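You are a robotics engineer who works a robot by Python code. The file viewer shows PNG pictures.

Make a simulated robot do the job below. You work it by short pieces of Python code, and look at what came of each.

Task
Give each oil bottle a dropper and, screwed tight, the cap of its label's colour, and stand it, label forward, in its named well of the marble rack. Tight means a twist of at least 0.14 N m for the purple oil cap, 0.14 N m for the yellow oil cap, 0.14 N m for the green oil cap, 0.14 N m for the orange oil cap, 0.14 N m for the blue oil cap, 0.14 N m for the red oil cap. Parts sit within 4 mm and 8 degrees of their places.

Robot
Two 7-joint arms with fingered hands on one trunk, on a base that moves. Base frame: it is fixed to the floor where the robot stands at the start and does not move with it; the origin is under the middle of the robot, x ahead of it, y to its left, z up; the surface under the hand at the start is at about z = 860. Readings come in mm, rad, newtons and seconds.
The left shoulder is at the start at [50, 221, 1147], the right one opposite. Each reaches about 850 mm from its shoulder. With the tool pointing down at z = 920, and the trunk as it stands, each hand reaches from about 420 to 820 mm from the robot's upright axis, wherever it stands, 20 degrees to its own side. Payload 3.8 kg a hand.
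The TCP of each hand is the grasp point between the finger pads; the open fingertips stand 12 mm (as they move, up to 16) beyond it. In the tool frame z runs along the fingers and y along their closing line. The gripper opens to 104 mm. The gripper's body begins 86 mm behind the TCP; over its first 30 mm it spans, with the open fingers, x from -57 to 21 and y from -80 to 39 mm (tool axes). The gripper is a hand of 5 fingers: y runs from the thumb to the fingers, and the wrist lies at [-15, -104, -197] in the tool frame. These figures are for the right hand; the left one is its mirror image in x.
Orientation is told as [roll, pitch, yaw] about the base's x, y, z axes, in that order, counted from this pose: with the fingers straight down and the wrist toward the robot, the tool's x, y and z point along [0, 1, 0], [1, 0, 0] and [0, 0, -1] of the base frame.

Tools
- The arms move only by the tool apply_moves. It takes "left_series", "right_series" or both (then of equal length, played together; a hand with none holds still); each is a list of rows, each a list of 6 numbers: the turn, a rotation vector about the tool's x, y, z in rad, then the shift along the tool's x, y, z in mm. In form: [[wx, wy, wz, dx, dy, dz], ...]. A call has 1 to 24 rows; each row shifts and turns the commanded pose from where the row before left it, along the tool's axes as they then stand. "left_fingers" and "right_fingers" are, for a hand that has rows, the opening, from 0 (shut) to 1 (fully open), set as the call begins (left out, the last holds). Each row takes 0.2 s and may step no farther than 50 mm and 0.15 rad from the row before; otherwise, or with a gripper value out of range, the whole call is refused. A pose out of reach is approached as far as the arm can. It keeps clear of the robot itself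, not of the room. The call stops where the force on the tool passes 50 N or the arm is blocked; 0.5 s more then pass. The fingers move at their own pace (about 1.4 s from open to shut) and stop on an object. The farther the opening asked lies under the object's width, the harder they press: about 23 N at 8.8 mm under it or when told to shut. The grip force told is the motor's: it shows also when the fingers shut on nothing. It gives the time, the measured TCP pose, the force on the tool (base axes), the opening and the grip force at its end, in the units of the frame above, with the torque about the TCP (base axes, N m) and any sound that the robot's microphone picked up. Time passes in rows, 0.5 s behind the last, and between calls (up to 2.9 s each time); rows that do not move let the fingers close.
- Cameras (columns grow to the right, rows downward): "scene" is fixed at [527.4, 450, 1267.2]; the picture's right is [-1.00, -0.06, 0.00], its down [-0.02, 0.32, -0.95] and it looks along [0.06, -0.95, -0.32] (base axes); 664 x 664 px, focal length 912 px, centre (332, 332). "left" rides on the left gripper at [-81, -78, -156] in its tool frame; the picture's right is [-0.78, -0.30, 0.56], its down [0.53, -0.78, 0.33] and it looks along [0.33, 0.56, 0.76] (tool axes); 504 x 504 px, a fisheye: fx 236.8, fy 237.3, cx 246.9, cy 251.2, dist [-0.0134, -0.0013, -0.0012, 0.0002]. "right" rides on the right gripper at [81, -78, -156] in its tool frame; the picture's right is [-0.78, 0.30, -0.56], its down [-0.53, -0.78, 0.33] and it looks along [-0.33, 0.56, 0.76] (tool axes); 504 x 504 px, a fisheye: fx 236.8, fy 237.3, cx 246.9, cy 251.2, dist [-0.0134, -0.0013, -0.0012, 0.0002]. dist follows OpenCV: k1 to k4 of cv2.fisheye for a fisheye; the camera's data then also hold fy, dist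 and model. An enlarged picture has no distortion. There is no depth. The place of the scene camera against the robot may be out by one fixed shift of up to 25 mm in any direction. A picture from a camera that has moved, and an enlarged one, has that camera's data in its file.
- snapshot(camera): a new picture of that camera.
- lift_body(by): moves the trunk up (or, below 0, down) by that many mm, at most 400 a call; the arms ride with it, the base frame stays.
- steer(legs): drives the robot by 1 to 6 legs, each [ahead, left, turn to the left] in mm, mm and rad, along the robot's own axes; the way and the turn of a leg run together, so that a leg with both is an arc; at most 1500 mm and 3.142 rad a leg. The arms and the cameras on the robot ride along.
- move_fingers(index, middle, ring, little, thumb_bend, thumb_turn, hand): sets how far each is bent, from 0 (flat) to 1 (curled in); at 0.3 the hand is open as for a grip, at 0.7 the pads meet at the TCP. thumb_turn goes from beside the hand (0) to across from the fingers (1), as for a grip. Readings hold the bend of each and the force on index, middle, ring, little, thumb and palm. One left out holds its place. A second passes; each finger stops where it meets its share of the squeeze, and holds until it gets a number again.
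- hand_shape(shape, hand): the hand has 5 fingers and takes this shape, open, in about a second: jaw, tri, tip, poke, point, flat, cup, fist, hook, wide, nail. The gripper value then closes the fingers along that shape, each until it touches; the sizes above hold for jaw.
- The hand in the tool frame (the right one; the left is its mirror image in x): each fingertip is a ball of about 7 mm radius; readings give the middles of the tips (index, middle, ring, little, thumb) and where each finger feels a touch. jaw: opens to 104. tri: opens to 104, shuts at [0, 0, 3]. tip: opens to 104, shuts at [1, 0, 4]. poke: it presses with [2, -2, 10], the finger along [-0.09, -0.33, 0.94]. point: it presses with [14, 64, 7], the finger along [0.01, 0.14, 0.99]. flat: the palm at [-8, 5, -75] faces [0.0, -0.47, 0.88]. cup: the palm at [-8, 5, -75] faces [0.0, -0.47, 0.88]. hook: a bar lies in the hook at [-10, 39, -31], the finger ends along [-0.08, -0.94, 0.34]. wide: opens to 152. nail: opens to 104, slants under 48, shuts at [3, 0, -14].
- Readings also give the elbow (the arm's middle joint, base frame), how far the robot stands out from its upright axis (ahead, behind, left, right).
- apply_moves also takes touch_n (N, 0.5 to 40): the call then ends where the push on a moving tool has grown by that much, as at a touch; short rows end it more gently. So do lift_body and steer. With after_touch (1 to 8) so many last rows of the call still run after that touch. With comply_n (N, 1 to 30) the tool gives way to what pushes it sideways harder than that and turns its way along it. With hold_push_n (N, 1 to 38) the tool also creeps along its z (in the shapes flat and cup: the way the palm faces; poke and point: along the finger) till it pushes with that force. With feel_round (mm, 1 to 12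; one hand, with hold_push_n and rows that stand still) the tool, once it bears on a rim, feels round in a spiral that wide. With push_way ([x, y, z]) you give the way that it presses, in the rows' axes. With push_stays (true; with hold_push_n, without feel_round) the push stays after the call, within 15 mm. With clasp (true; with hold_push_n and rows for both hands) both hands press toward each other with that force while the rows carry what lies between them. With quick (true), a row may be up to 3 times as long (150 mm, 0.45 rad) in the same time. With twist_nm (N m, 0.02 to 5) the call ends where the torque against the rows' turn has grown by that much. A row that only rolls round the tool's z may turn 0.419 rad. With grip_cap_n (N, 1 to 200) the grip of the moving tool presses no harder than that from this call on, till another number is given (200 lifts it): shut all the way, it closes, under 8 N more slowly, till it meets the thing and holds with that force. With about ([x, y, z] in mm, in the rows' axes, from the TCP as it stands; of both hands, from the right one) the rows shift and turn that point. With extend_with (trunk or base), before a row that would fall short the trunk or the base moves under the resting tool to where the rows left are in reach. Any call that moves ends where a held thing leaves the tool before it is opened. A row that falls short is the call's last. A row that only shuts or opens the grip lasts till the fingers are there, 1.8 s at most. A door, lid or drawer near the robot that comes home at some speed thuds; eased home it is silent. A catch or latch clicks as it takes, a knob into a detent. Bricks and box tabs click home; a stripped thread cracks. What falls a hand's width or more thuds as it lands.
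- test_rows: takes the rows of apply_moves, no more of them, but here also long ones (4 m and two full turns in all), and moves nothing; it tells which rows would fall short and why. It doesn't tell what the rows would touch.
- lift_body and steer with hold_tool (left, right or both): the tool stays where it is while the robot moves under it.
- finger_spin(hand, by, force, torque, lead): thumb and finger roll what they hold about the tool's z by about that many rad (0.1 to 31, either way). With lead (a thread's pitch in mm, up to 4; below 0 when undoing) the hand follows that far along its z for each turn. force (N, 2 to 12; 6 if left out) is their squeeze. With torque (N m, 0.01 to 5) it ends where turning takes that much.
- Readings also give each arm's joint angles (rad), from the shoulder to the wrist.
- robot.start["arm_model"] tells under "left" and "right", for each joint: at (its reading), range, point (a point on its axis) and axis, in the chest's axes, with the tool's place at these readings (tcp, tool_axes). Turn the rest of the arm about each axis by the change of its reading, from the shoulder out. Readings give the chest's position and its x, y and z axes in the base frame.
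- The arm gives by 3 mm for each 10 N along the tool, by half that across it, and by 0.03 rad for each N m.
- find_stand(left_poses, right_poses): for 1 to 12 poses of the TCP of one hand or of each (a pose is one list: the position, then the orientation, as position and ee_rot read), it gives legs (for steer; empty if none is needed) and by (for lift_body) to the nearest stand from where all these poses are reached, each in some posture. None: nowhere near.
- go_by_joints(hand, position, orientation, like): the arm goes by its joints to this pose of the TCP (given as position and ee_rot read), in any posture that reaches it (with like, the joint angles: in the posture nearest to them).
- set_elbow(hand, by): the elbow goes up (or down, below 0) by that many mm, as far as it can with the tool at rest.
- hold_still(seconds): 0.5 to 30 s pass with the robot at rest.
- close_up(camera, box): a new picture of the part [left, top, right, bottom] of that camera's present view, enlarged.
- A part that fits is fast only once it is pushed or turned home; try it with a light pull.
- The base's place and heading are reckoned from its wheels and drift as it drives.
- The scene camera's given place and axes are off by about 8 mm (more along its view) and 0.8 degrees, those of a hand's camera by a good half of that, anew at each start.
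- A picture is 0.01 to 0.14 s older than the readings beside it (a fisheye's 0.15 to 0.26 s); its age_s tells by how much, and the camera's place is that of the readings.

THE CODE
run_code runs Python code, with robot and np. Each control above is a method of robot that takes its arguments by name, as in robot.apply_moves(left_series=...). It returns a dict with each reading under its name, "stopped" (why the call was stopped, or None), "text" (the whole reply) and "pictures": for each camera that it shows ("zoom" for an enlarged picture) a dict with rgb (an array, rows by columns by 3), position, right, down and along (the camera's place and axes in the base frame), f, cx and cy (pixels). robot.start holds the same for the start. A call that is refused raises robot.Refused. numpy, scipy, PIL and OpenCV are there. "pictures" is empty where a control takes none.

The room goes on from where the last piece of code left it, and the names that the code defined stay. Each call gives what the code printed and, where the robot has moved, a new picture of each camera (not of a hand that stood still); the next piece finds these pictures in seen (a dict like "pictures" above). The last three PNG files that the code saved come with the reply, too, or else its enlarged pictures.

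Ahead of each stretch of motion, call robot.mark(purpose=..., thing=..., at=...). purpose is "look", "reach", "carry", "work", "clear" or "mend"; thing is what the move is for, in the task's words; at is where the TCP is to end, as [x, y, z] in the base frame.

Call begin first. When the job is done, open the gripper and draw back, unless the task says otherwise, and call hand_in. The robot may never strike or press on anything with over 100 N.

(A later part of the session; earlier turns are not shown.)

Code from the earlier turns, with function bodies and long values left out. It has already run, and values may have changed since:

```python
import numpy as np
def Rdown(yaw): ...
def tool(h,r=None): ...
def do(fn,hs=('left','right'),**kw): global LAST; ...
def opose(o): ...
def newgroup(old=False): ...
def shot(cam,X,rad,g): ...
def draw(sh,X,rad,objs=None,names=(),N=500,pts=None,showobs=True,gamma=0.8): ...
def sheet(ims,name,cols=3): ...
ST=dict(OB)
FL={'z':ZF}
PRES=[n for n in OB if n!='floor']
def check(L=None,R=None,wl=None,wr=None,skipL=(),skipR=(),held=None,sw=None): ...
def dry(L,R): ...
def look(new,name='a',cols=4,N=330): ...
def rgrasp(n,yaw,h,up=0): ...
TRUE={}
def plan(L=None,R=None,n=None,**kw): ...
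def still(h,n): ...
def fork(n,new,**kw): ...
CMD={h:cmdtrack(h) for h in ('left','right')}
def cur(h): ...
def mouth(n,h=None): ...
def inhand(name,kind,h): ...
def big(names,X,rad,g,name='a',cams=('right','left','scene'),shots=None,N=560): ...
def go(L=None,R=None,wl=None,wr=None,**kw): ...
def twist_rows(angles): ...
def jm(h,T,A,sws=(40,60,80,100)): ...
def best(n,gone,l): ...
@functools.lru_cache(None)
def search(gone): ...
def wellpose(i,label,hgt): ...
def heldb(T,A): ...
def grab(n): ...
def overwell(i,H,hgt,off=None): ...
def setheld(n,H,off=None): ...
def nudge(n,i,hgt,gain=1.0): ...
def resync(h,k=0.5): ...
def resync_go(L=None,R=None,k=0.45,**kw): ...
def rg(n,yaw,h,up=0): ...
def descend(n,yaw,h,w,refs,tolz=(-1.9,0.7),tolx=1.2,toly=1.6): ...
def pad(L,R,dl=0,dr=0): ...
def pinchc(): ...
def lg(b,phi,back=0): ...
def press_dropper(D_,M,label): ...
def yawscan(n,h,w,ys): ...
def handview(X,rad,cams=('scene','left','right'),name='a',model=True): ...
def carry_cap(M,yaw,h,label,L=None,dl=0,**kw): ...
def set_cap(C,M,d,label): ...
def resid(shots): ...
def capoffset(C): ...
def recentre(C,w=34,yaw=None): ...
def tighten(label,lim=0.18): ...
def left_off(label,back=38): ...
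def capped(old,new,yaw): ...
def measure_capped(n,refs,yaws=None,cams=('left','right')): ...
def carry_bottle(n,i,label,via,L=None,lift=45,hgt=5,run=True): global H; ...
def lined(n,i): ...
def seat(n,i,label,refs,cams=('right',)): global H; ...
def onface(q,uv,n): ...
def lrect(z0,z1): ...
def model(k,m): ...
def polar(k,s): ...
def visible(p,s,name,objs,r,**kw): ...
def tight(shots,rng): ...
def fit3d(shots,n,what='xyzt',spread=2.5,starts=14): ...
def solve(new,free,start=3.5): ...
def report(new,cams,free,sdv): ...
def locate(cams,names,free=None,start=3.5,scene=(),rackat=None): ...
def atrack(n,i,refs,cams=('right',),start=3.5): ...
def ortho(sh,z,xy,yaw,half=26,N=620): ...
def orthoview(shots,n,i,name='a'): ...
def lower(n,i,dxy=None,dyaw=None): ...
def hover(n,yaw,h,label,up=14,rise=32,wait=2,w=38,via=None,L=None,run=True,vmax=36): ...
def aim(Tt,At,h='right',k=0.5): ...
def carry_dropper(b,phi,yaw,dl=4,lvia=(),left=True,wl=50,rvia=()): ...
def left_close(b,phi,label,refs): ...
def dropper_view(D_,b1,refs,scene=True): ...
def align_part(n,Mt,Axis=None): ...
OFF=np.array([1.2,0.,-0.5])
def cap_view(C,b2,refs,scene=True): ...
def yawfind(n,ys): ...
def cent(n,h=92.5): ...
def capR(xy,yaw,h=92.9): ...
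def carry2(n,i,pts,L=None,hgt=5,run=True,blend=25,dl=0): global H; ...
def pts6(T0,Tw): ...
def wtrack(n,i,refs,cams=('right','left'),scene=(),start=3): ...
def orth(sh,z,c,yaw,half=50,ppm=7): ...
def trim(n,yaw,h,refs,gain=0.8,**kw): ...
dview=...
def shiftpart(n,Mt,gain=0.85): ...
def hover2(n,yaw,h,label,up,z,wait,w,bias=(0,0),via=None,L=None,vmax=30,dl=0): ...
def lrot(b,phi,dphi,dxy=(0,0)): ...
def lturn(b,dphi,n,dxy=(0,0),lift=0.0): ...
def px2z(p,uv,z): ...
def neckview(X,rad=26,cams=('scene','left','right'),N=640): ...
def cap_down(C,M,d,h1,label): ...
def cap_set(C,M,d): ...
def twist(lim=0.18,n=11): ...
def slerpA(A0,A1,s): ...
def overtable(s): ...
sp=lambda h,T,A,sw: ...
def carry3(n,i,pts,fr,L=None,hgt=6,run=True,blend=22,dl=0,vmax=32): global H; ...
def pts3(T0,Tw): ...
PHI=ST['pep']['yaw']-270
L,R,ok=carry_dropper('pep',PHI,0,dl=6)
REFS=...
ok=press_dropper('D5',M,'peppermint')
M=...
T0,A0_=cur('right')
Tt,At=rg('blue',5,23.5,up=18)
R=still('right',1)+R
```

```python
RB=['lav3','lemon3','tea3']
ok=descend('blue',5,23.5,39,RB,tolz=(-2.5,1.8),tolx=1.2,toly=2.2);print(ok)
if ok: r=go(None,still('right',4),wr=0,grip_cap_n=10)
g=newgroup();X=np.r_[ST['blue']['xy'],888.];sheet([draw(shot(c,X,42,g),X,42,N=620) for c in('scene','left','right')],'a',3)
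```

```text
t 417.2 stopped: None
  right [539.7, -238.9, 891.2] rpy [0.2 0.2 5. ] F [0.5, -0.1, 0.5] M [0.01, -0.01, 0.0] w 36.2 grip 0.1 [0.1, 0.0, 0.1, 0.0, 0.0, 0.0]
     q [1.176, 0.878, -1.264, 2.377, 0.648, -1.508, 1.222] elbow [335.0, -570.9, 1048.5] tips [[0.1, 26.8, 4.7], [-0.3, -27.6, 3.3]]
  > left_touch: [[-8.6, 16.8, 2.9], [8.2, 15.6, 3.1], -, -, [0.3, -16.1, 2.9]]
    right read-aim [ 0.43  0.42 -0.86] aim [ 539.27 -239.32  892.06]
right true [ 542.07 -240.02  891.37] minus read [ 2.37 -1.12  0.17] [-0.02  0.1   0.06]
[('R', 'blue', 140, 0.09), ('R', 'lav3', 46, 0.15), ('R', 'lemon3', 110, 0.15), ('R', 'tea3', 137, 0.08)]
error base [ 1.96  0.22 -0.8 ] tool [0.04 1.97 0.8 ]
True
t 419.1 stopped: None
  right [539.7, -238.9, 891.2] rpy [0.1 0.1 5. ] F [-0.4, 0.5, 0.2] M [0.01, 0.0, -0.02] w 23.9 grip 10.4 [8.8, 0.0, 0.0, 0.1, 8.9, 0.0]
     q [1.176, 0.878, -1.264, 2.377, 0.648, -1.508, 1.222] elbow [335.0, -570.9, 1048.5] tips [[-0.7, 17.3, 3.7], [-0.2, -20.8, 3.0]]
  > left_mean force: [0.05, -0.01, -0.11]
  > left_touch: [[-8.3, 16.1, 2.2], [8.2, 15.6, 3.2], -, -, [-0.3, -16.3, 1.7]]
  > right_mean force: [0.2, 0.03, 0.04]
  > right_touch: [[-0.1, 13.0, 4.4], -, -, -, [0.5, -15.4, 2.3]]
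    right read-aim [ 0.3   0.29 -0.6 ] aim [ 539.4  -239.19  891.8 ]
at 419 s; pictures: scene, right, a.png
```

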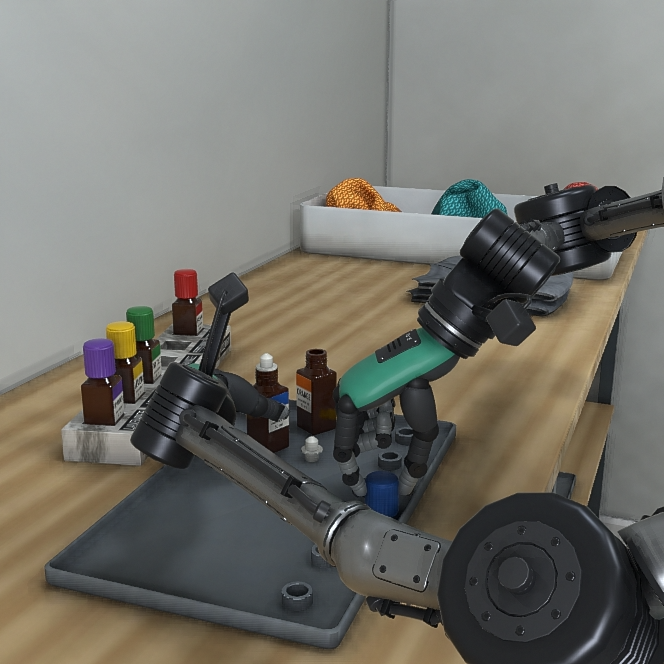

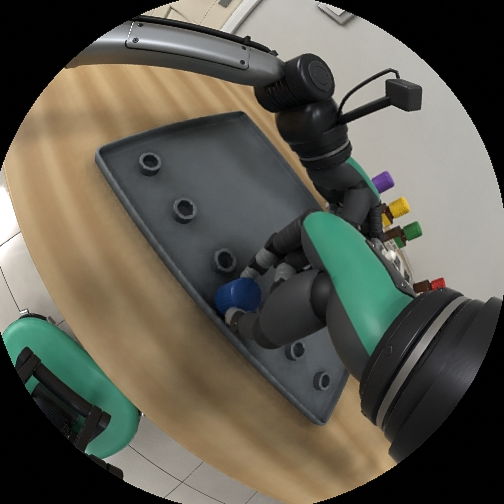

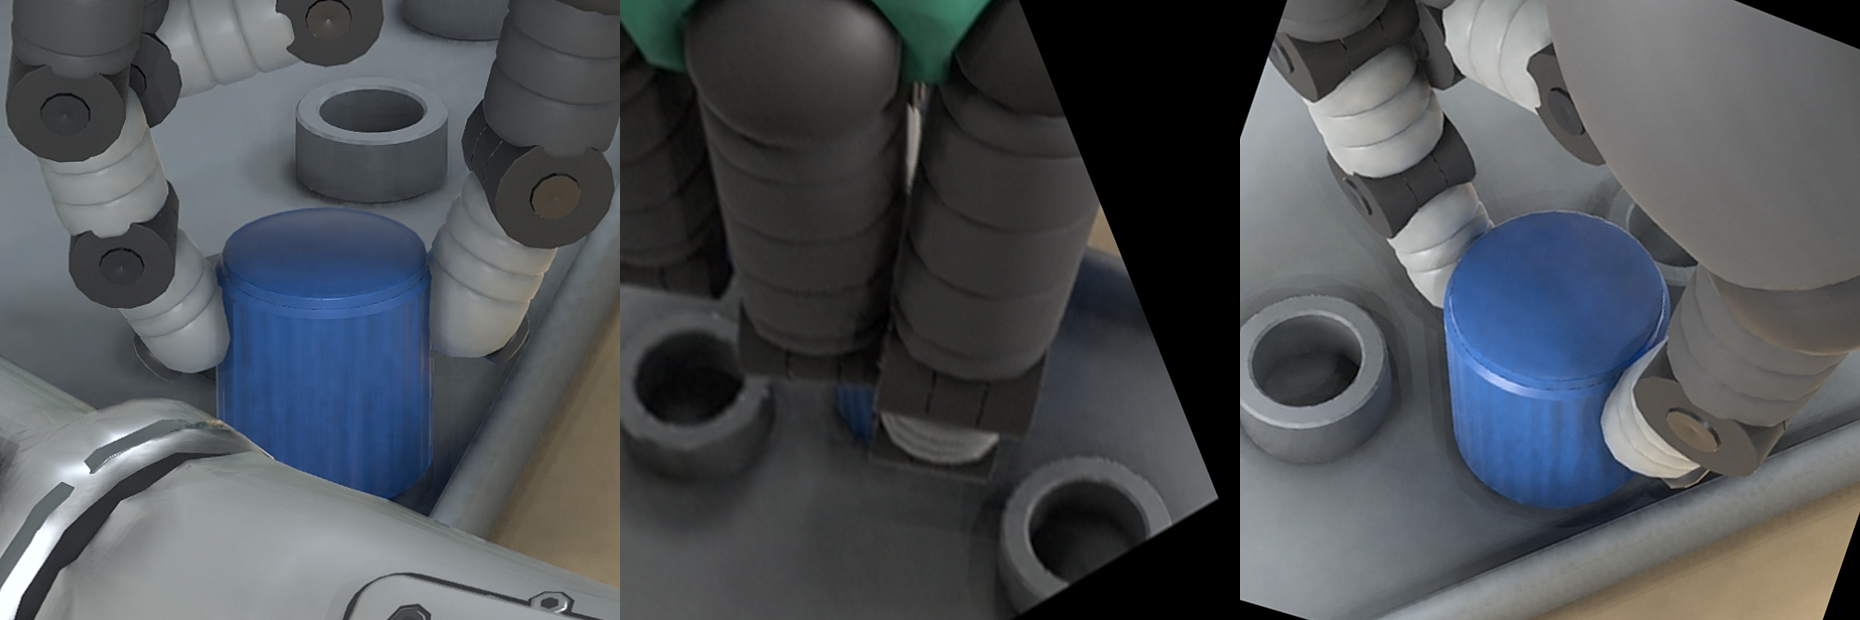

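```python
PRES.remove('blue');M=mouth('pep2');T0,A0_=cur('right');A1=Rdown(-23);Th=M+[0,0,22.7+21]-A1@pinchc()-OFF
_,R=plan(R=[(T0+[3,-3,35],A0_),(np.r_[590,-318,Th[2]+6],slerpA(A0_,A1,0.6)),(Th+[0,0,5],A1),(Th,A1)],blend=20,vmax=30)
print(len(R));check(still('left',len(R)),R,held='c',skipR=['floor'],skipL=['floor','pep2'])
if dry(None,R):
    robot.mark(purpose='carry',thing='blue oil cap to the peppermint oil bottle',at=Th.round().tolist())
    resync_go(None,R);inhand('C5','c',22.7);REFS=['d6','ora','orange','lav3','lemon3']
    new=locate(['left','right'],['C5','pep2']+REFS,free={'C5':'xzt','pep2':'xy'},scene=['C5','pep2']);M=mouth('pep2');print(opose(ST['C5'])[0]-M);capoffset('C5')
    NV=neckview(M+[0,0,14],28)
```

```text
11
left sw 48 clear [(26, 'd6'), (26, 'd6'), (26, 'd6'), (26, 'd6'), (26, 'd6'), (26, 'd6'), (26, 'd6'), (26, 'd6'), (26, 'd6'), (26, 'd6'), (26, 'd6')] 
   joint margin [0.49, 0.49, 0.49, 0.49, 0.49, 0.49, 0.49, 0.49, 0.49, 0.49, 0.49]
right sw 76 clear [(15, 'r3'), (28, 'r3'), (44, 'r4'), (62, 'r4'), (67, 'pep2'), (59, 'pep2'), (43, 'pep2'), (24, 'pep2'), (15, 'pep2'), (13, 'pep2'), (10, 'pep2')] 
   joint margin [0.13, 0.12, 0.14, 0.17, 0.2, 0.25, 0.3, 0.31, 0.31, 0.32, 0.32]
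hand-hand [62, 58, 47, 40, 43, 55, 54, 51, 53, 53, 50]
['every row is in reach']
t 421.9 stopped: None
  right [653.4, -363.5, 999.7] rpy [  0.1   0.4 -22.9] F [-0.4, -0.7, -0.3] M [0.05, 0.01, 0.03] w 23.8 grip 10.1 [8.8, 0.0, 0.1, 0.0, 8.7, 0.0]
     q [1.41, 0.885, -1.08, 1.997, 0.864, -1.7, 1.227] elbow [352.0, -577.6, 1099.5] tips [[-0.7, 17.3, 3.7], [-0.2, -20.8, 3.0]]
  > left_touch: [[-9.2, 15.8, 2.8], [8.2, 15.8, 2.8], -, -, [-1.4, -15.4, 2.6]]
  > right_touch: [[0.4, 13.6, 3.7], -, -, -, [0.8, -15.7, 2.3]]
    right read-aim [-0.13 -0.22  1.66] aim [ 653.53 -363.28  998.04]
left true [ 656.41 -359.49  912.59] minus read [ 1.41  0.51 -0.31] [ 0.02 -0.11  0.07]
right true [ 653.54 -364.12 1000.08] minus read [ 0.14 -0.62  0.38] [ 0.04 -0.01  0.47]
[('L', 'C5', 176, 0.07), ('L', 'pep2', 90, 0.21), ('L', 'd6', 71, 0.04), ('L', 'ora', 294, 0.16), ('L', 'orange', 43, 0.06), ('L', 'lav3', 171, 0.2), ('L', 'lemon3', 171, 0.15), ('R', 'C5', 129, 0.07), ('R', 'pep2', 86, 0.18), ('R', 'd6', 55, 0.06), ('R', 'ora', 132, 0.36), ('R', 'orange', 21, 0.12), ('R', 'lav3', 215, 0.24), ('R', 'lemon3', 226, 0.12), ('S', 'C5', 126, 0.1), ('S', 'pep2', 209, 0.31)]
C5 [ 653.43 -363.16] z 972.33 yaw 0 tilt [-1.3  -0.26]
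pep2 [ 653.47 -363.37] z 865.07 yaw 140.5 tilt [0. 0.]
[-0.04  0.2  22.09]
cap in tool [ 0.83 -0.42  7.75]
scene [ 541.  473. 1259.] [-0.99 -0.13  0.  ]
left [ 657. -226. 1058.] [-1.    0.03  0.  ]
right [ 613. -256. 1157.] [-0.94 -0.35  0.  ]
at 422 s; pictures: scene, right, a.png
```

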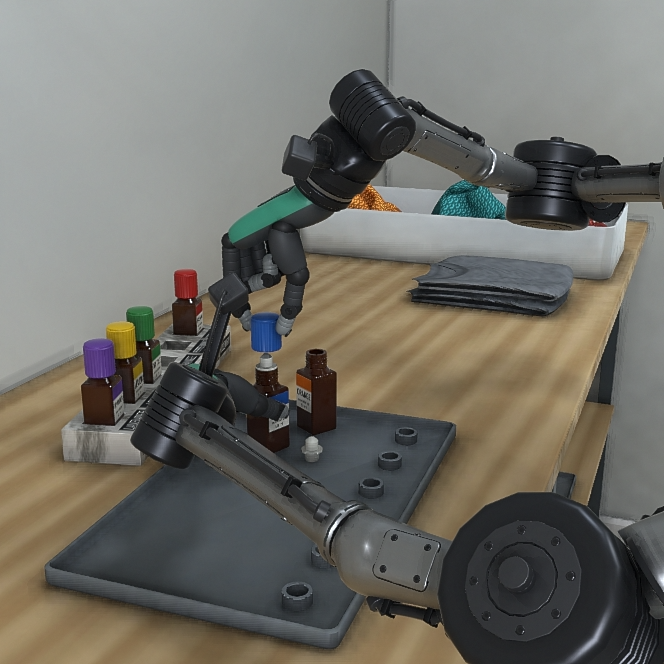

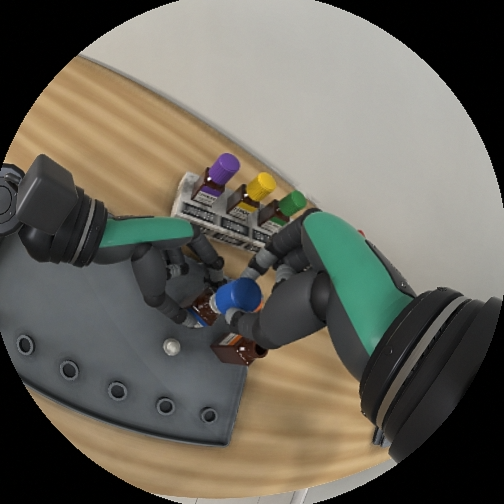

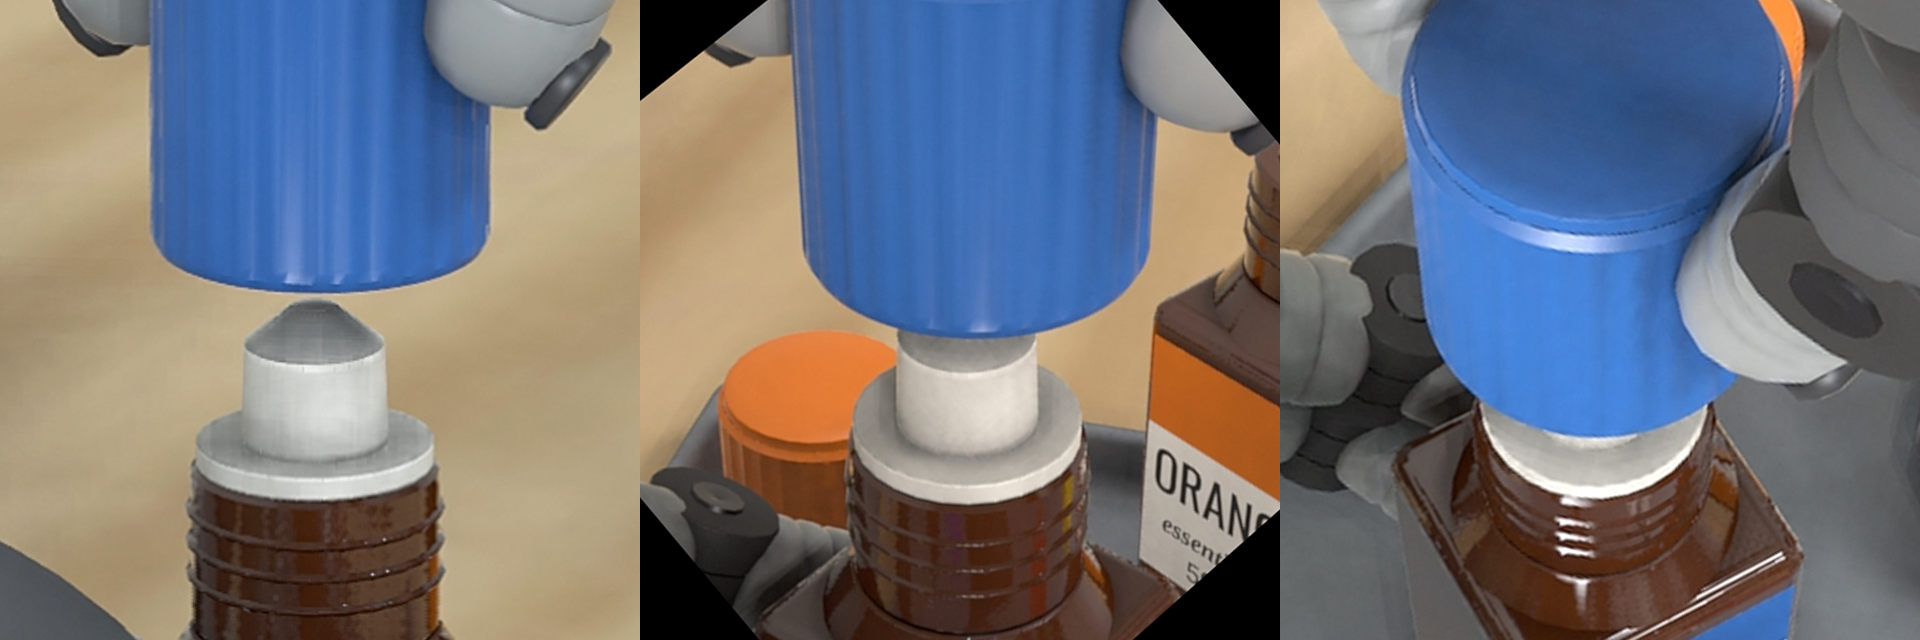

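```python
cap_down('C5',M,np.array([0.5,0.0]),7.5,'blue')
new=locate(['left','right'],['C5','pep2']+REFS,free={'C5':'xzt','pep2':'xy'},scene=['C5','pep2']);M=mouth('pep2');print(opose(ST['C5'])[0]-M)
NV=neckview(M+[0,0,3],24)
```

```text
t 423.1 stopped: None
  right [654.8, -363.6, 983.9] rpy [ -0.1   0.4 -23. ] F [-0.4, -0.6, 0.5] M [-0.03, -0.03, 0.0] w 23.8 grip 9.6 [8.8, 0.0, 0.0, 0.0, 8.8, 0.1]
     q [1.382, 0.89, -1.093, 1.998, 0.84, -1.676, 1.237] elbow [349.3, -578.2, 1093.7] tips [[-0.7, 17.3, 3.7], [-0.2, -20.8, 3.0]]
  > left_touch: [[-8.4, 15.4, 2.9], [7.8, 16.2, 3.2], -, -, [-0.6, -15.6, 3.6]]
  > right_touch: [[-0.5, 12.3, 3.8], -, -, -, [1.2, -16.6, 2.7]]
    right read-aim [ 0.83 -0.22 -0.3 ] aim [ 653.97 -363.38  984.2 ]
left true [ 656.37 -359.47  912.78] minus read [ 1.37  0.53 -0.12] [ 0.   -0.01 -0.03]
right true [ 654.24 -363.78  984.1 ] minus read [-0.56 -0.18  0.2 ] [ 0.07 -0.03  0.06]
[('L', 'C5', 176, 0.15), ('L', 'pep2', 84, 0.18), ('L', 'd6', 71, 0.04), ('L', 'ora', 235, 0.2), ('L', 'orange', 27, 0.1), ('L', 'lav3', 172, 0.19), ('L', 'lemon3', 171, 0.18), ('R', 'C5', 129, 0.07), ('R', 'pep2', 85, 0.25), ('R', 'd6', 57, 0.04), ('R', 'ora', 108, 0.27), ('R', 'orange', 21, 0.19), ('R', 'lav3', 216, 0.18), ('R', 'lemon3', 226, 0.16), ('S', 'C5', 97, 0.15), ('S', 'pep2', 180, 0.29)]
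C5 [ 654.14 -363.93] z 957.47 yaw 0 tilt [0.57 0.16]
pep2 [ 653.45 -363.55] z 865.07 yaw 140.4 tilt [0. 0.]
[ 0.69 -0.38  7.23]
scene [ 541.  473. 1259.] [-0.99 -0.13  0.  ]
left [ 657. -226. 1058.] [-1.    0.03  0.  ]
right [ 615. -257. 1143.] [-0.94 -0.34  0.  ]
at 423 s; pictures: scene, right, a.png
```

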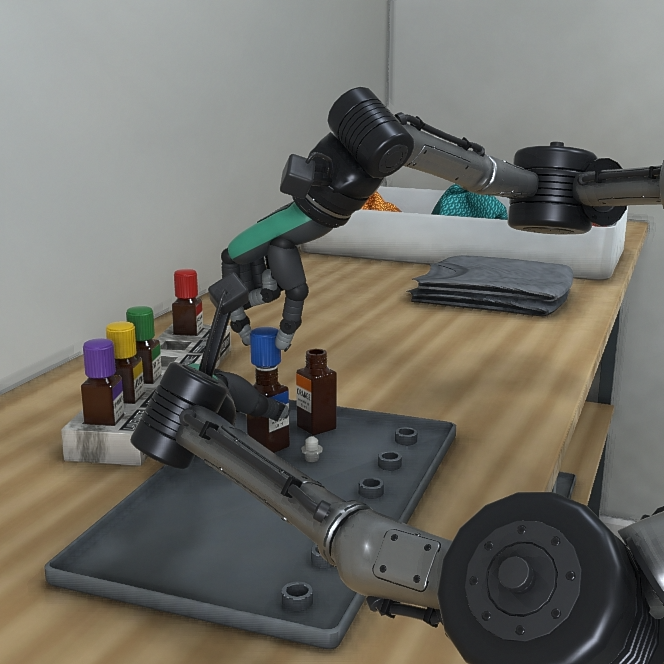

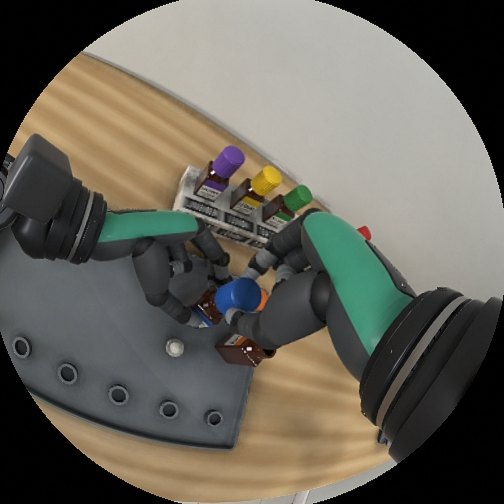

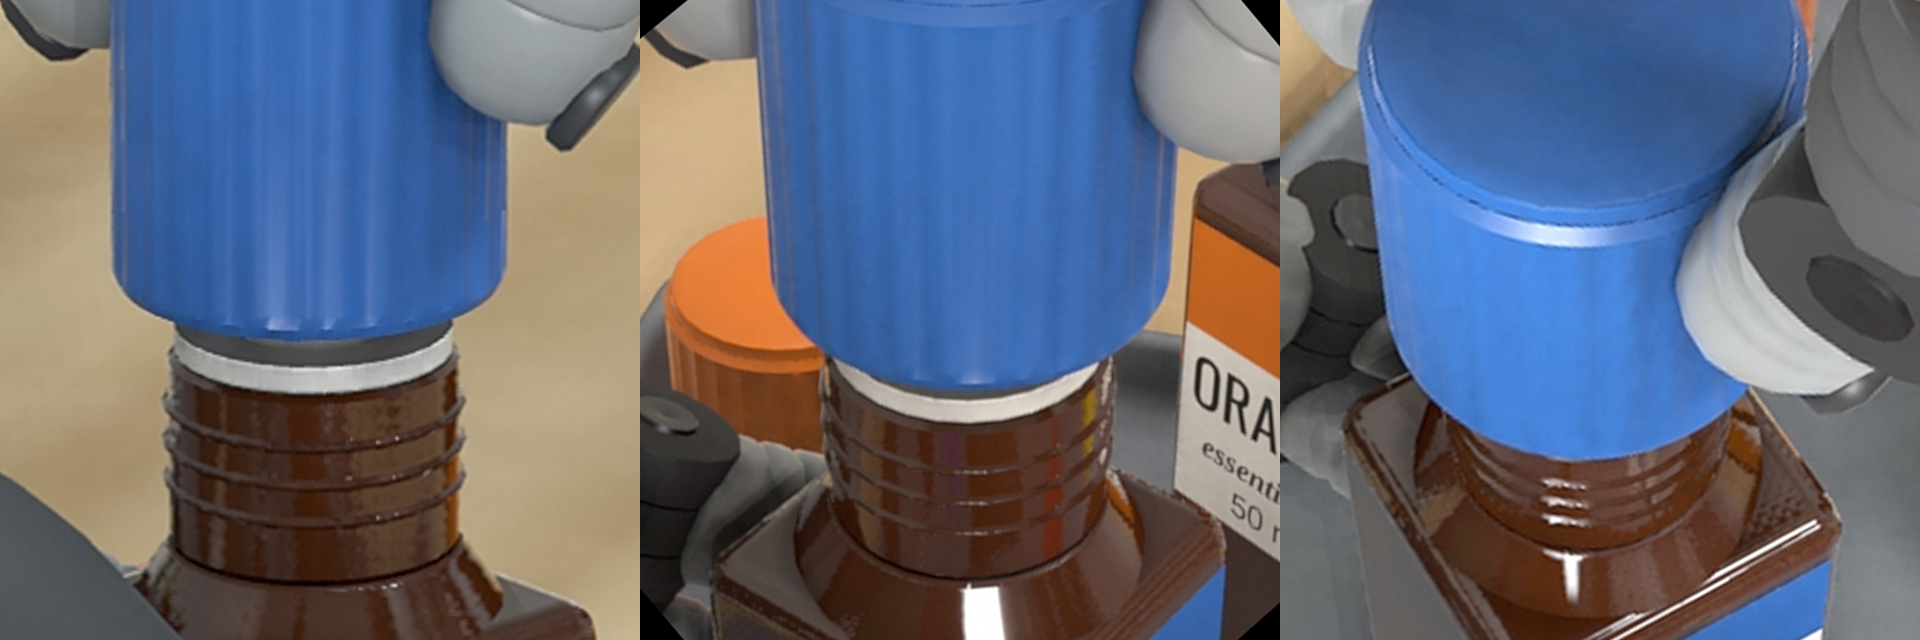

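```python
dd=cap_set('C5',M,np.array([-0.1,0.5]))
new=locate(['left','right'],['C5','pep2']+REFS,free={'C5':'xzt','pep2':'xy'},scene=['C5','pep2']);e=capoffset('C5');print(opose(ST['C5'])[0]-mouth('pep2'))
big(['C5','pep2'],M+[0,0,10],40,new[0]['g'],shots=new)
```

```text
t 424.9 stopped: stopped in row 6 (right hand): the force on the tool changed by as much as was asked; the commanded pose now lies on the row's line, as far along as the tool got
  right [654.9, -363.0, 975.9] rpy [ -0.1   0.2 -23.1] F [0.0, 0.1, 0.0] M [0.0, 0.03, -0.02] w 23.6 grip 9.9 [9.1, 0.0, 0.0, 0.0, 9.3, 0.1]
     q [1.367, 0.888, -1.098, 1.997, 0.826, -1.665, 1.243] elbow [346.3, -577.0, 1091.5] tips [[-0.7, 17.3, 3.7], [-0.2, -20.8, 3.0]]
  > left_touch: [[-8.7, 15.8, 3.4], [9.4, 16.2, 2.8], -, -, [-0.1, -15.8, 2.9]]
  > right_touch: [[-0.1, 13.3, 3.9], -, -, -, [1.8, -15.3, 2.3]]
  > stopped in row 6 (right hand): the force on the tool changed by as much as was asked; the commanded pose now lies on the row's line, as far along as the tool got
    right read-aim [ 1.03 -0.12  0.43] aim [ 653.87 -362.88  975.47]
cap below mouth by 0.7703832255670022
left true [ 656.07 -359.82  912.57] minus read [ 1.37  0.38 -0.33] [-0.02 -0.1   0.05]
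right true [ 655.07 -363.3   975.61] minus read [ 0.17 -0.3  -0.29] [-0.04 -0.04  0.05]
[('L', 'C5', 175, 0.06), ('L', 'pep2', 74, 0.14), ('L', 'd6', 71, 0.07), ('L', 'ora', 192, 0.19), ('L', 'orange', 25, 0.1), ('L', 'lav3', 171, 0.19), ('L', 'lemon3', 171, 0.14), ('R', 'C5', 129, 0.06), ('R', 'pep2', 81, 0.16), ('R', 'd6', 59, 0.03), ('R', 'ora', 96, 0.2), ('R', 'orange', 21, 0.07), ('R', 'lav3', 218, 0.25), ('R', 'lemon3', 229, 0.09), ('S', 'C5', 126, 0.13), ('S', 'pep2', 162, 0.2)]
C5 [ 654.56 -363.59] z 950.07 yaw 0 tilt [-2.89  1.69]
pep2 [ 653.09 -363.52] z 865.07 yaw 140.5 tilt [0. 0.]
cap in tool [-0.46 -0.35  5.54]
[ 1.46 -0.07 -0.17]
at 425 s; pictures: scene, right, a.png
```

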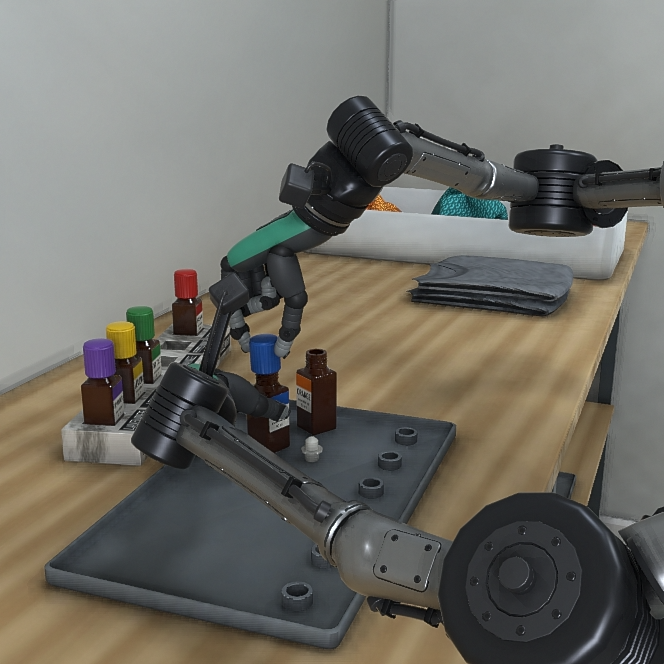

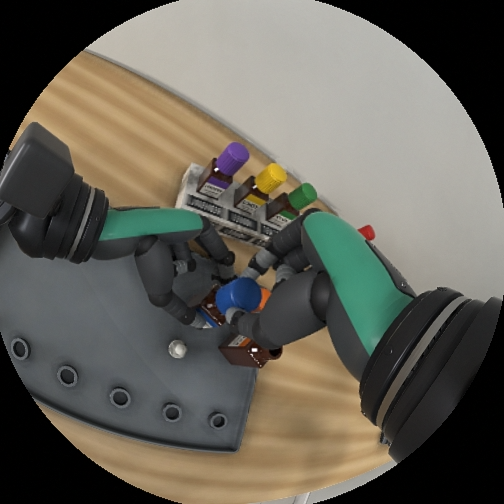

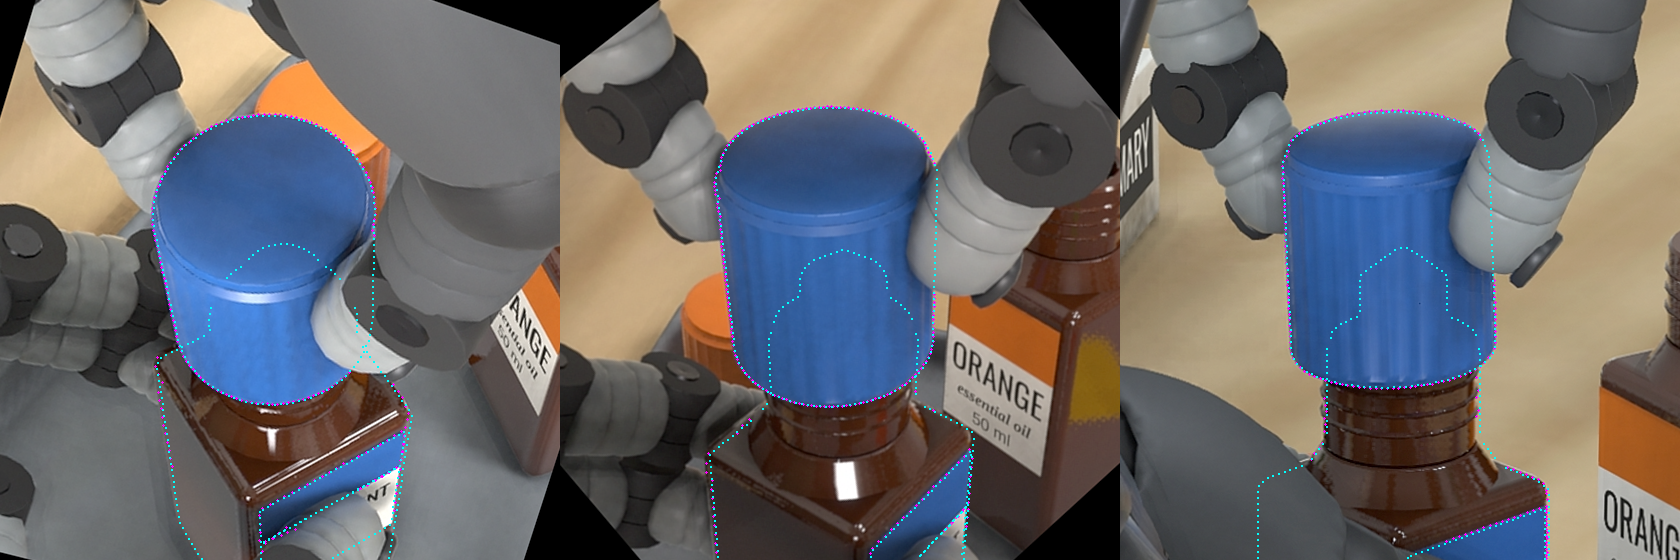

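```python
T0,A0_=cur('right');z0=tool('right')[0][2];dxy=np.array([-1.4,-0.7,0])
R=[(T0+dxy*0.7+[0,0,0.8],A0_),(T0+dxy+[0,0,0.6],A0_)]+[(T0+dxy+[0,0,-z],A0_) for z in (0.5,2,4,6,8,10)]
r=go(None,R,touch_n=3);dz=z0-tool('right')[0][2];print(dz);ST['C5']['z']-=dz;ST['C5']['xy']+=dxy[:2];ST['C5']['tilt']=np.zeros(2)
new=locate(['left','right'],['C5','pep2']+REFS,free={'C5':'xzt','pep2':'xy'},scene=['C5','pep2']);e=capoffset('C5');print(opose(ST['C5'])[0]-mouth('pep2'))
big(['C5','pep2'],M+[0,0,10],40,new[0]['g'],shots=new)
```

```text
t 427.1 stopped: stopped in row 8 (right hand): the force on the tool changed by as much as was asked; the commanded pose now lies on the row's line, as far along as the tool got
  right [652.1, -364.5, 971.7] rpy [ -0.1   0.2 -23. ] F [0.0, 0.2, -1.1] M [-0.01, -0.03, 0.0] w 23.4 grip 10.1 [8.9, 0.0, 0.1, 0.0, 8.4, 0.0]
     q [1.353, 0.897, -1.098, 2.007, 0.817, -1.656, 1.246] elbow [345.1, -578.6, 1089.5] tips [[-0.7, 17.3, 3.7], [0.8, -20.4, 3.1]]
  > left_touch: [[-9.1, 15.8, 2.5], [8.9, 16.9, 3.2], -, -, [-0.5, -16.4, 3.0]]
  > right_touch: [[0.1, 13.0, 3.0], -, -, -, [1.3, -15.2, 3.2]]
  > stopped in row 8 (right hand): the force on the tool changed by as much as was asked; the commanded pose now lies on the row's line, as far along as the tool got
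    right read-aim [-0.37 -0.92  0.23] aim [ 652.47 -363.58  971.47]
4.199999999999932
left true [ 655.8  -359.72  912.57] minus read [ 1.3   0.38 -0.23] [-0.03 -0.11  0.08]
right true [ 653.72 -364.9   969.47] minus read [ 1.62 -0.4  -2.23] [-0.01 -0.14  0.05]
[('L', 'C5', 173, 0.08), ('L', 'pep2', 73, 0.11), ('L', 'd6', 71, 0.09), ('L', 'ora', 180, 0.17), ('L', 'orange', 28, 0.09), ('L', 'lav3', 172, 0.21), ('L', 'lemon3', 171, 0.15), ('R', 'C5', 130, 0.06), ('R', 'pep2', 82, 0.12), ('R', 'd6', 61, 0.03), ('R', 'ora', 79, 0.2), ('R', 'orange', 20, 0.09), ('R', 'lav3', 221, 0.26), ('R', 'lemon3', 232, 0.08), ('S', 'C5', 127, 0.13), ('S', 'pep2', 162, 0.21)]
C5 [ 653.29 -363.44] z 945.14 yaw 0 tilt [-1.64 -0.33]
pep2 [ 652.83 -362.98] z 865.07 yaw 140.3 tilt [0. 0.]
cap in tool [ 1.18 -0.95  4.33]
[ 0.46 -0.46 -5.11]
at 427 s; pictures: scene, right, a.png
```

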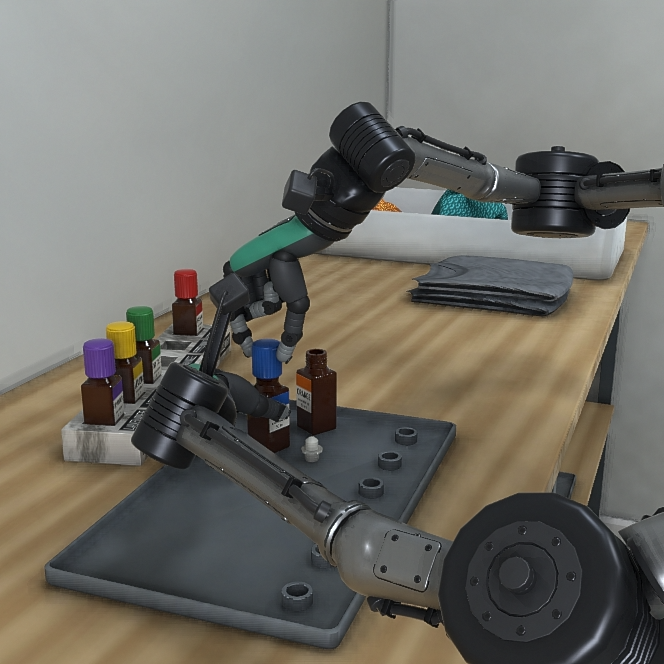

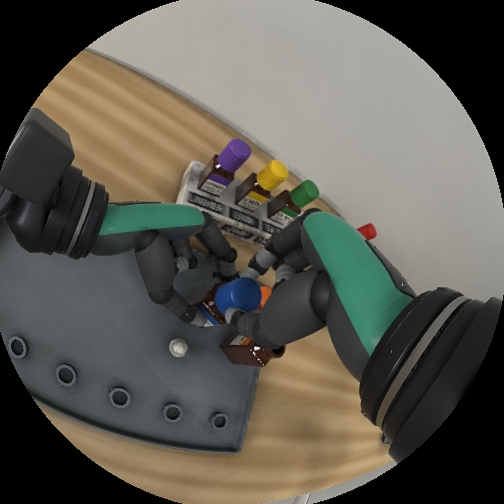

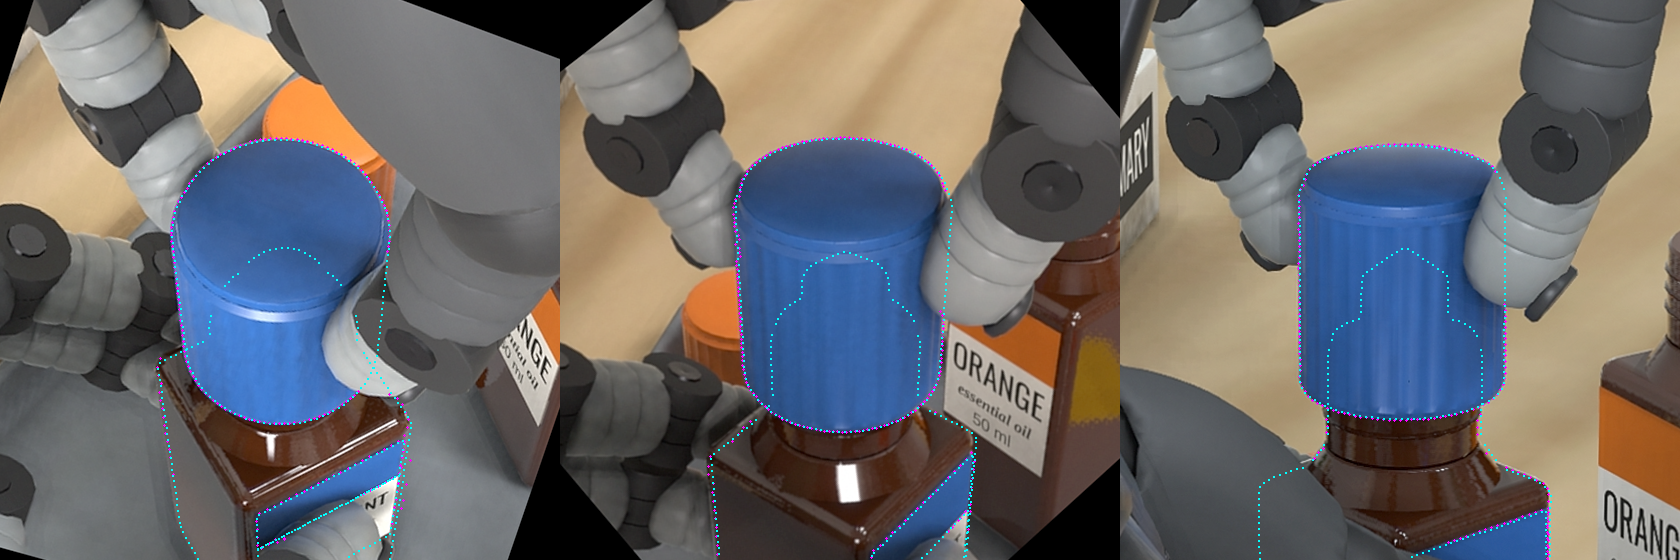

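```python
robot.mark(purpose='work',thing='screw the blue oil cap tight',at=(cur('right')[0]-[0,0,7]).round().tolist())
r=do('finger_spin',hand='right',by=15,force=9,torque=0.09,lead=3.8);CMD['right']=tool('right')
ST['C5'].update(z=937.8,tilt=np.zeros(2))
new=locate(['left','right'],['C5','pep2']+REFS,free={'C5':'xzt','pep2':'xyt'},scene=['C5','pep2']);e=capoffset('C5');big(['C5','pep2'],M+[0,0,5],40,new[0]['g'],shots=new)
```

```text
t 459.2 stopped: the twist at the wrist rose to the torque asked for
  left [654.6, -360.1, 912.9] rpy [-63.   -0.1 -39.7] F [-0.2, -0.1, 1.2] M [-0.05, -0.01, 0.0] w 27.1 grip 17.7 [8.5, 7.2, 0.1, 0.0, 15.7, 0.0]
     q [1.072, 0.094, -0.953, 1.061, 1.754, -0.862, 0.159] elbow [450.7, 68.7, 986.0] tips [[-7.6, 20.7, 3.3], [9.1, 21.3, 4.0], [-0.6, -20.4, 2.8]]
  right [653.1, -364.7, 964.5] rpy [  0.    0.2 -23.1] F [0.0, 0.4, 0.5] M [0.01, -0.03, -0.04] w 33.0 grip 0.0 [0.0, 0.0, 0.0, 0.0, 0.0, 0.1]
     q [1.339, 0.899, -1.105, 2.009, 0.805, -1.644, 1.253] elbow [341.7, -579.6, 1084.8] tips [[-0.2, 23.2, 4.2], [1.4, -25.2, 2.8]]
  > left_touch: [[-8.4, 17.3, 4.2], [9.1, 18.0, 4.5], -, -, [-1.7, -14.9, 3.6]]
  > fingers rolled: 12.235
  > strokes: 16
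left true [ 655.85 -359.64  912.67] minus read [ 1.25  0.46 -0.23] [-0.03 -0.1   0.01]
right true [ 653.61 -365.    963.44] minus read [ 0.51 -0.3  -1.06] [-0.04 -0.01  0.05]
[('L', 'C5', 194, 0.05), ('L', 'pep2', 74, 0.09), ('L', 'd6', 70, 0.05), ('L', 'ora', 136, 0.14), ('L', 'orange', 16, 0.14), ('L', 'lav3', 171, 0.2), ('L', 'lemon3', 171, 0.15), ('R', 'C5', 138, 0.06), ('R', 'pep2', 79, 0.1), ('R', 'd6', 62, 0.06), ('R', 'ora', 78, 0.18), ('R', 'orange', 17, 0.09), ('R', 'lav3', 219, 0.22), ('R', 'lemon3', 227, 0.14), ('S', 'C5', 139, 0.13), ('S', 'pep2', 155, 0.22)]
C5 [ 654.24 -365.22] z 938.02 yaw 0 tilt [-0.05  1.09]
pep2 [ 651.87 -361.17] z 865.07 yaw 138.2 tilt [3.16 1.6 ]
cap in tool [0.04 0.69 5.41]
at 459 s; pictures: scene, right, a.png
```

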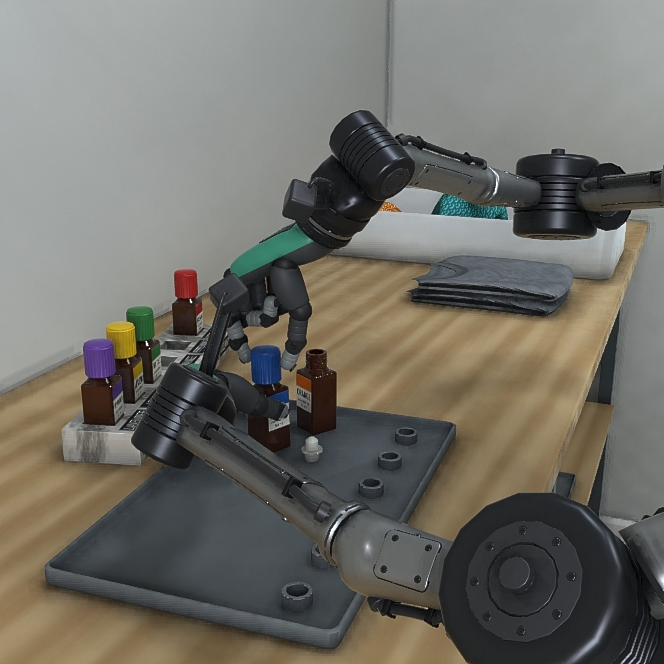

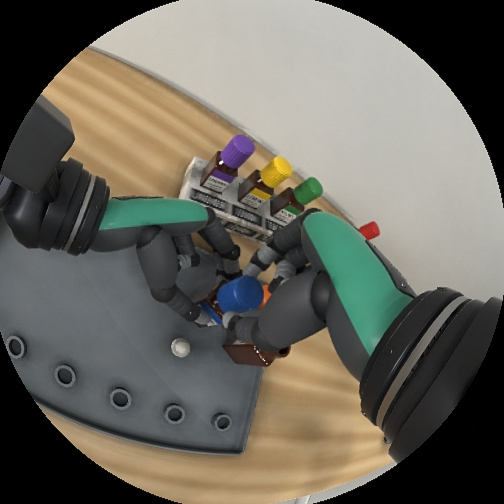

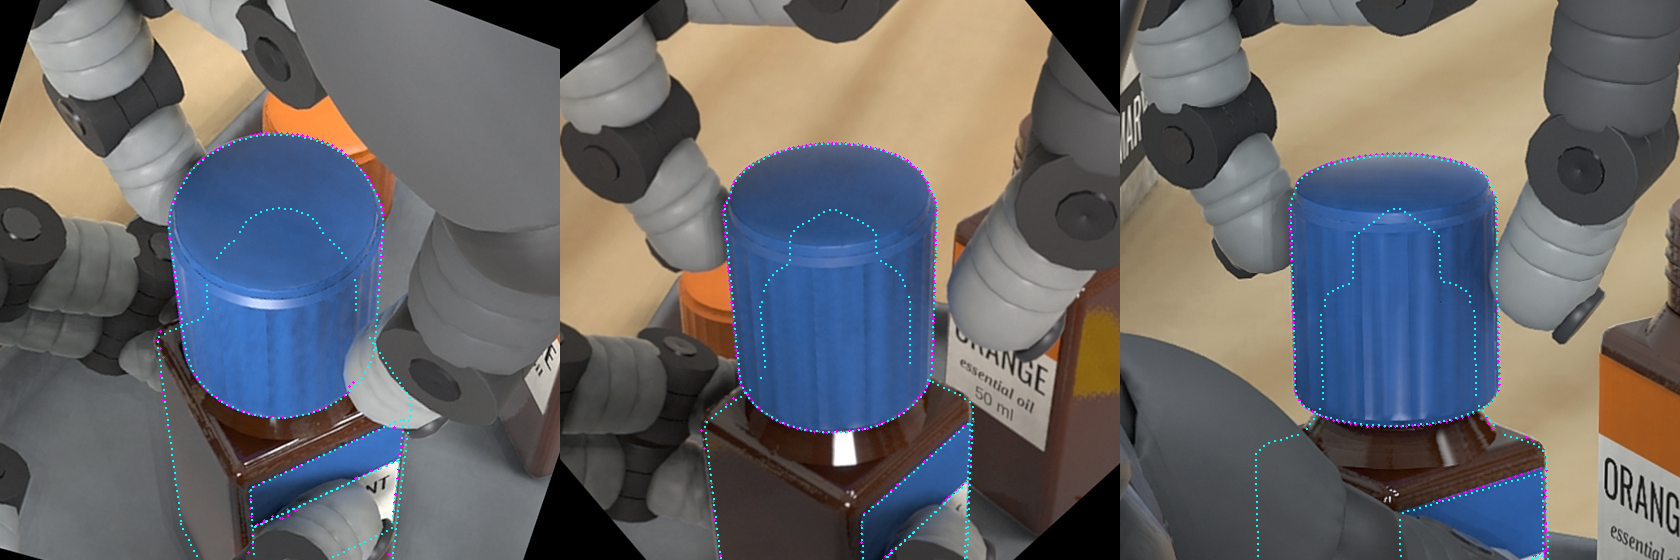

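```python
Tc,Ac=cur('right');Tn=Tc+Ac@np.array([0,0.6,1.0])
r=go(None,[(Tn,Ac)]*3,wr=0,grip_cap_n=24)
new=locate(['left','right'],['C5','pep2']+REFS,free={'C5':'xzt','pep2':'xyt'},scene=['C5','pep2']);e=capoffset('C5')
Rt=twist_rows(np.arange(1,13)*0.04);check(None,Rt,wr=24,skipR=['floor','pep2','C5'])
if abs(e[0])<1.3 and dry(None,Rt):
    twist(0.18,12)
    new=locate(['left','right'],['C5','pep2']+REFS,free={'C5':'xzt','pep2':'xyt'},scene=['C5','pep2']);e=capoffset('C5')
big(['C5','pep2'],M+[0,0,5],40,new[0]['g'],shots=new)
```

```text
t 460.3 stopped: None
  right [652.5, -363.5, 962.4] rpy [ -0.1   0.2 -23. ] F [0.0, 0.0, -0.4] M [0.01, -0.01, 0.02] w 23.6 grip 22.7 [20.7, 0.0, 0.0, 0.0, 20.3, 0.0]
     q [1.337, 0.899, -1.105, 2.009, 0.801, -1.642, 1.253] elbow [342.3, -578.9, 1085.7] tips [[-0.5, 17.1, 3.8], [-0.2, -19.6, 3.6]]
  > left_mean force: [-0.86, 0.46, 1.52]
  > left_touch: [[-7.7, 16.1, 2.9], [7.9, 15.9, 3.8], -, -, [-0.8, -16.3, 2.6]]
  > right_mean force: [0.16, -0.01, 0.26]
  > right_touch: [[0.3, 13.2, 2.9], -, -, -, [0.4, -14.8, 3.0]]
    right read-aim [-1.15  1.43 -1.1 ] aim [ 653.65 -364.93  963.5 ]
left true [ 655.76 -359.58  912.8 ] minus read [ 1.26  0.52 -0.1 ] [-0.06 -0.08  0.02]
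right true [ 652.66 -363.06  961.1 ] minus read [ 0.16  0.44 -1.3 ] [-0.02  0.01  0.02]
[('L', 'C5', 168, 0.04), ('L', 'pep2', 70, 0.1), ('L', 'd6', 70, 0.05), ('L', 'ora', 129, 0.12), ('L', 'orange', 15, 0.08), ('L', 'lav3', 171, 0.2), ('L', 'lemon3', 171, 0.15), ('R', 'C5', 133, 0.08), ('R', 'pep2', 78, 0.09), ('R', 'd6', 62, 0.05), ('R', 'ora', 79, 0.18), ('R', 'orange', 11, 0.11), ('R', 'lav3', 221, 0.22), ('R', 'lemon3', 229, 0.13), ('S', 'C5', 125, 0.14), ('S', 'pep2', 157, 0.21)]
C5 [ 653.02 -364.26] z 937.8 yaw 0 tilt [-0.7   0.25]
pep2 [ 651.86 -361.26] z 865.07 yaw 138.5 tilt [2.21 0.53]
cap in tool [-0.96  0.81  3.3 ]
right sw 74 clear [(47, 'ora'), (48, 'ora'), (48, 'ora'), (48, 'ora'), (48, 'ora'), (48, 'ora'), (47, 'ora'), (47, 'ora'), (46, 'ora'), (46, 'ora'), (46, 'ora'), (45, 'ora')] 
   joint margin [0.33, 0.3, 0.27, 0.25, 0.22, 0.19, 0.17, 0.14, 0.11, 0.09, 0.06, 0.04]
hand-hand [22, 23, 23, 23, 23, 23, 24, 24, 24, 23, 23, 24]
['every row is in reach']
t 463.0 stopped: stopped in row 8 (right hand): the torque grew by the amount asked; the commanded pose is now the measured one
  right [654.1, -362.6, 962.9] rpy [ -0.1  -0.2 -37.2] F [-1.3, -0.3, 1.5] M [-0.05, -0.06, 0.12] w 21.5 grip 23.2 [21.3, 0.0, 0.0, 0.1, 22.1, 0.1]
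     q [1.346, 0.806, -1.117, 1.963, 0.73, -1.822, 1.466] elbow [361.2, -560.7, 1080.5] tips [[2.9, 16.9, 3.4], [-2.0, -20.2, 2.8]]
  > left_touch: [[-8.6, 16.7, 3.1], [9.0, 16.7, 4.0], -, -, [0.6, -15.5, 2.8]]
  > right_touch: [[2.2, 13.3, 4.2], -, -, -, [-1.0, -15.1, 3.2]]
  > stopped in row 8 (right hand): the torque grew by the amount asked; the commanded pose is now the measured one
    right read-aim [ 0.28  2.23 -0.6 ] aim [ 653.82 -364.83  963.5 ]
turned 14.152057539731334 left [-0.01, 0.04, -0.14] [1.0, -1.1, 0.3]
right [0.14 0.28] mean M [-0.01 -0.06  0.21] F [-1.05 -1.1   1.  ]
left [-0.11 -0.28] mean M [-0.03  0.01 -0.2 ] F [1.6  0.6  0.65]
left true [ 656.5  -359.68  913.12] minus read [ 2.3   0.12 -0.28] [-0.   -0.03  0.05]
right true [ 653.93 -361.66  961.73] minus read [ 0.23  0.24 -1.17] [-0.09 -0.16  0.  ]
[('L', 'C5', 154, 0.06), ('L', 'pep2', 70, 0.11), ('L', 'd6', 72, 0.04), ('L', 'ora', 127, 0.12), ('L', 'orange', 19, 0.11), ('L', 'lav3', 172, 0.22), ('L', 'lemon3', 168, 0.15), ('R', 'C5', 125, 0.08), ('R', 'pep2', 89, 0.13), ('R', 'd6', 50, 0.04), ('R', 'ora', 30, 0.18), ('R', 'lav3', 198, 0.29), ('R', 'lemon3', 204, 0.12), ('S', 'C5', 113, 0.12), ('S', 'pep2', 154, 0.12)]
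C5 [ 653.76 -363.76] z 937.58 yaw 0 tilt [-1.37 -0.06]
pep2 [ 653.29 -361.99] z 865.07 yaw 132.9 tilt [0.99 0.01]
cap in tool [-1.77  1.1   4.16]
at 464 s; pictures: scene, right, a.png
```

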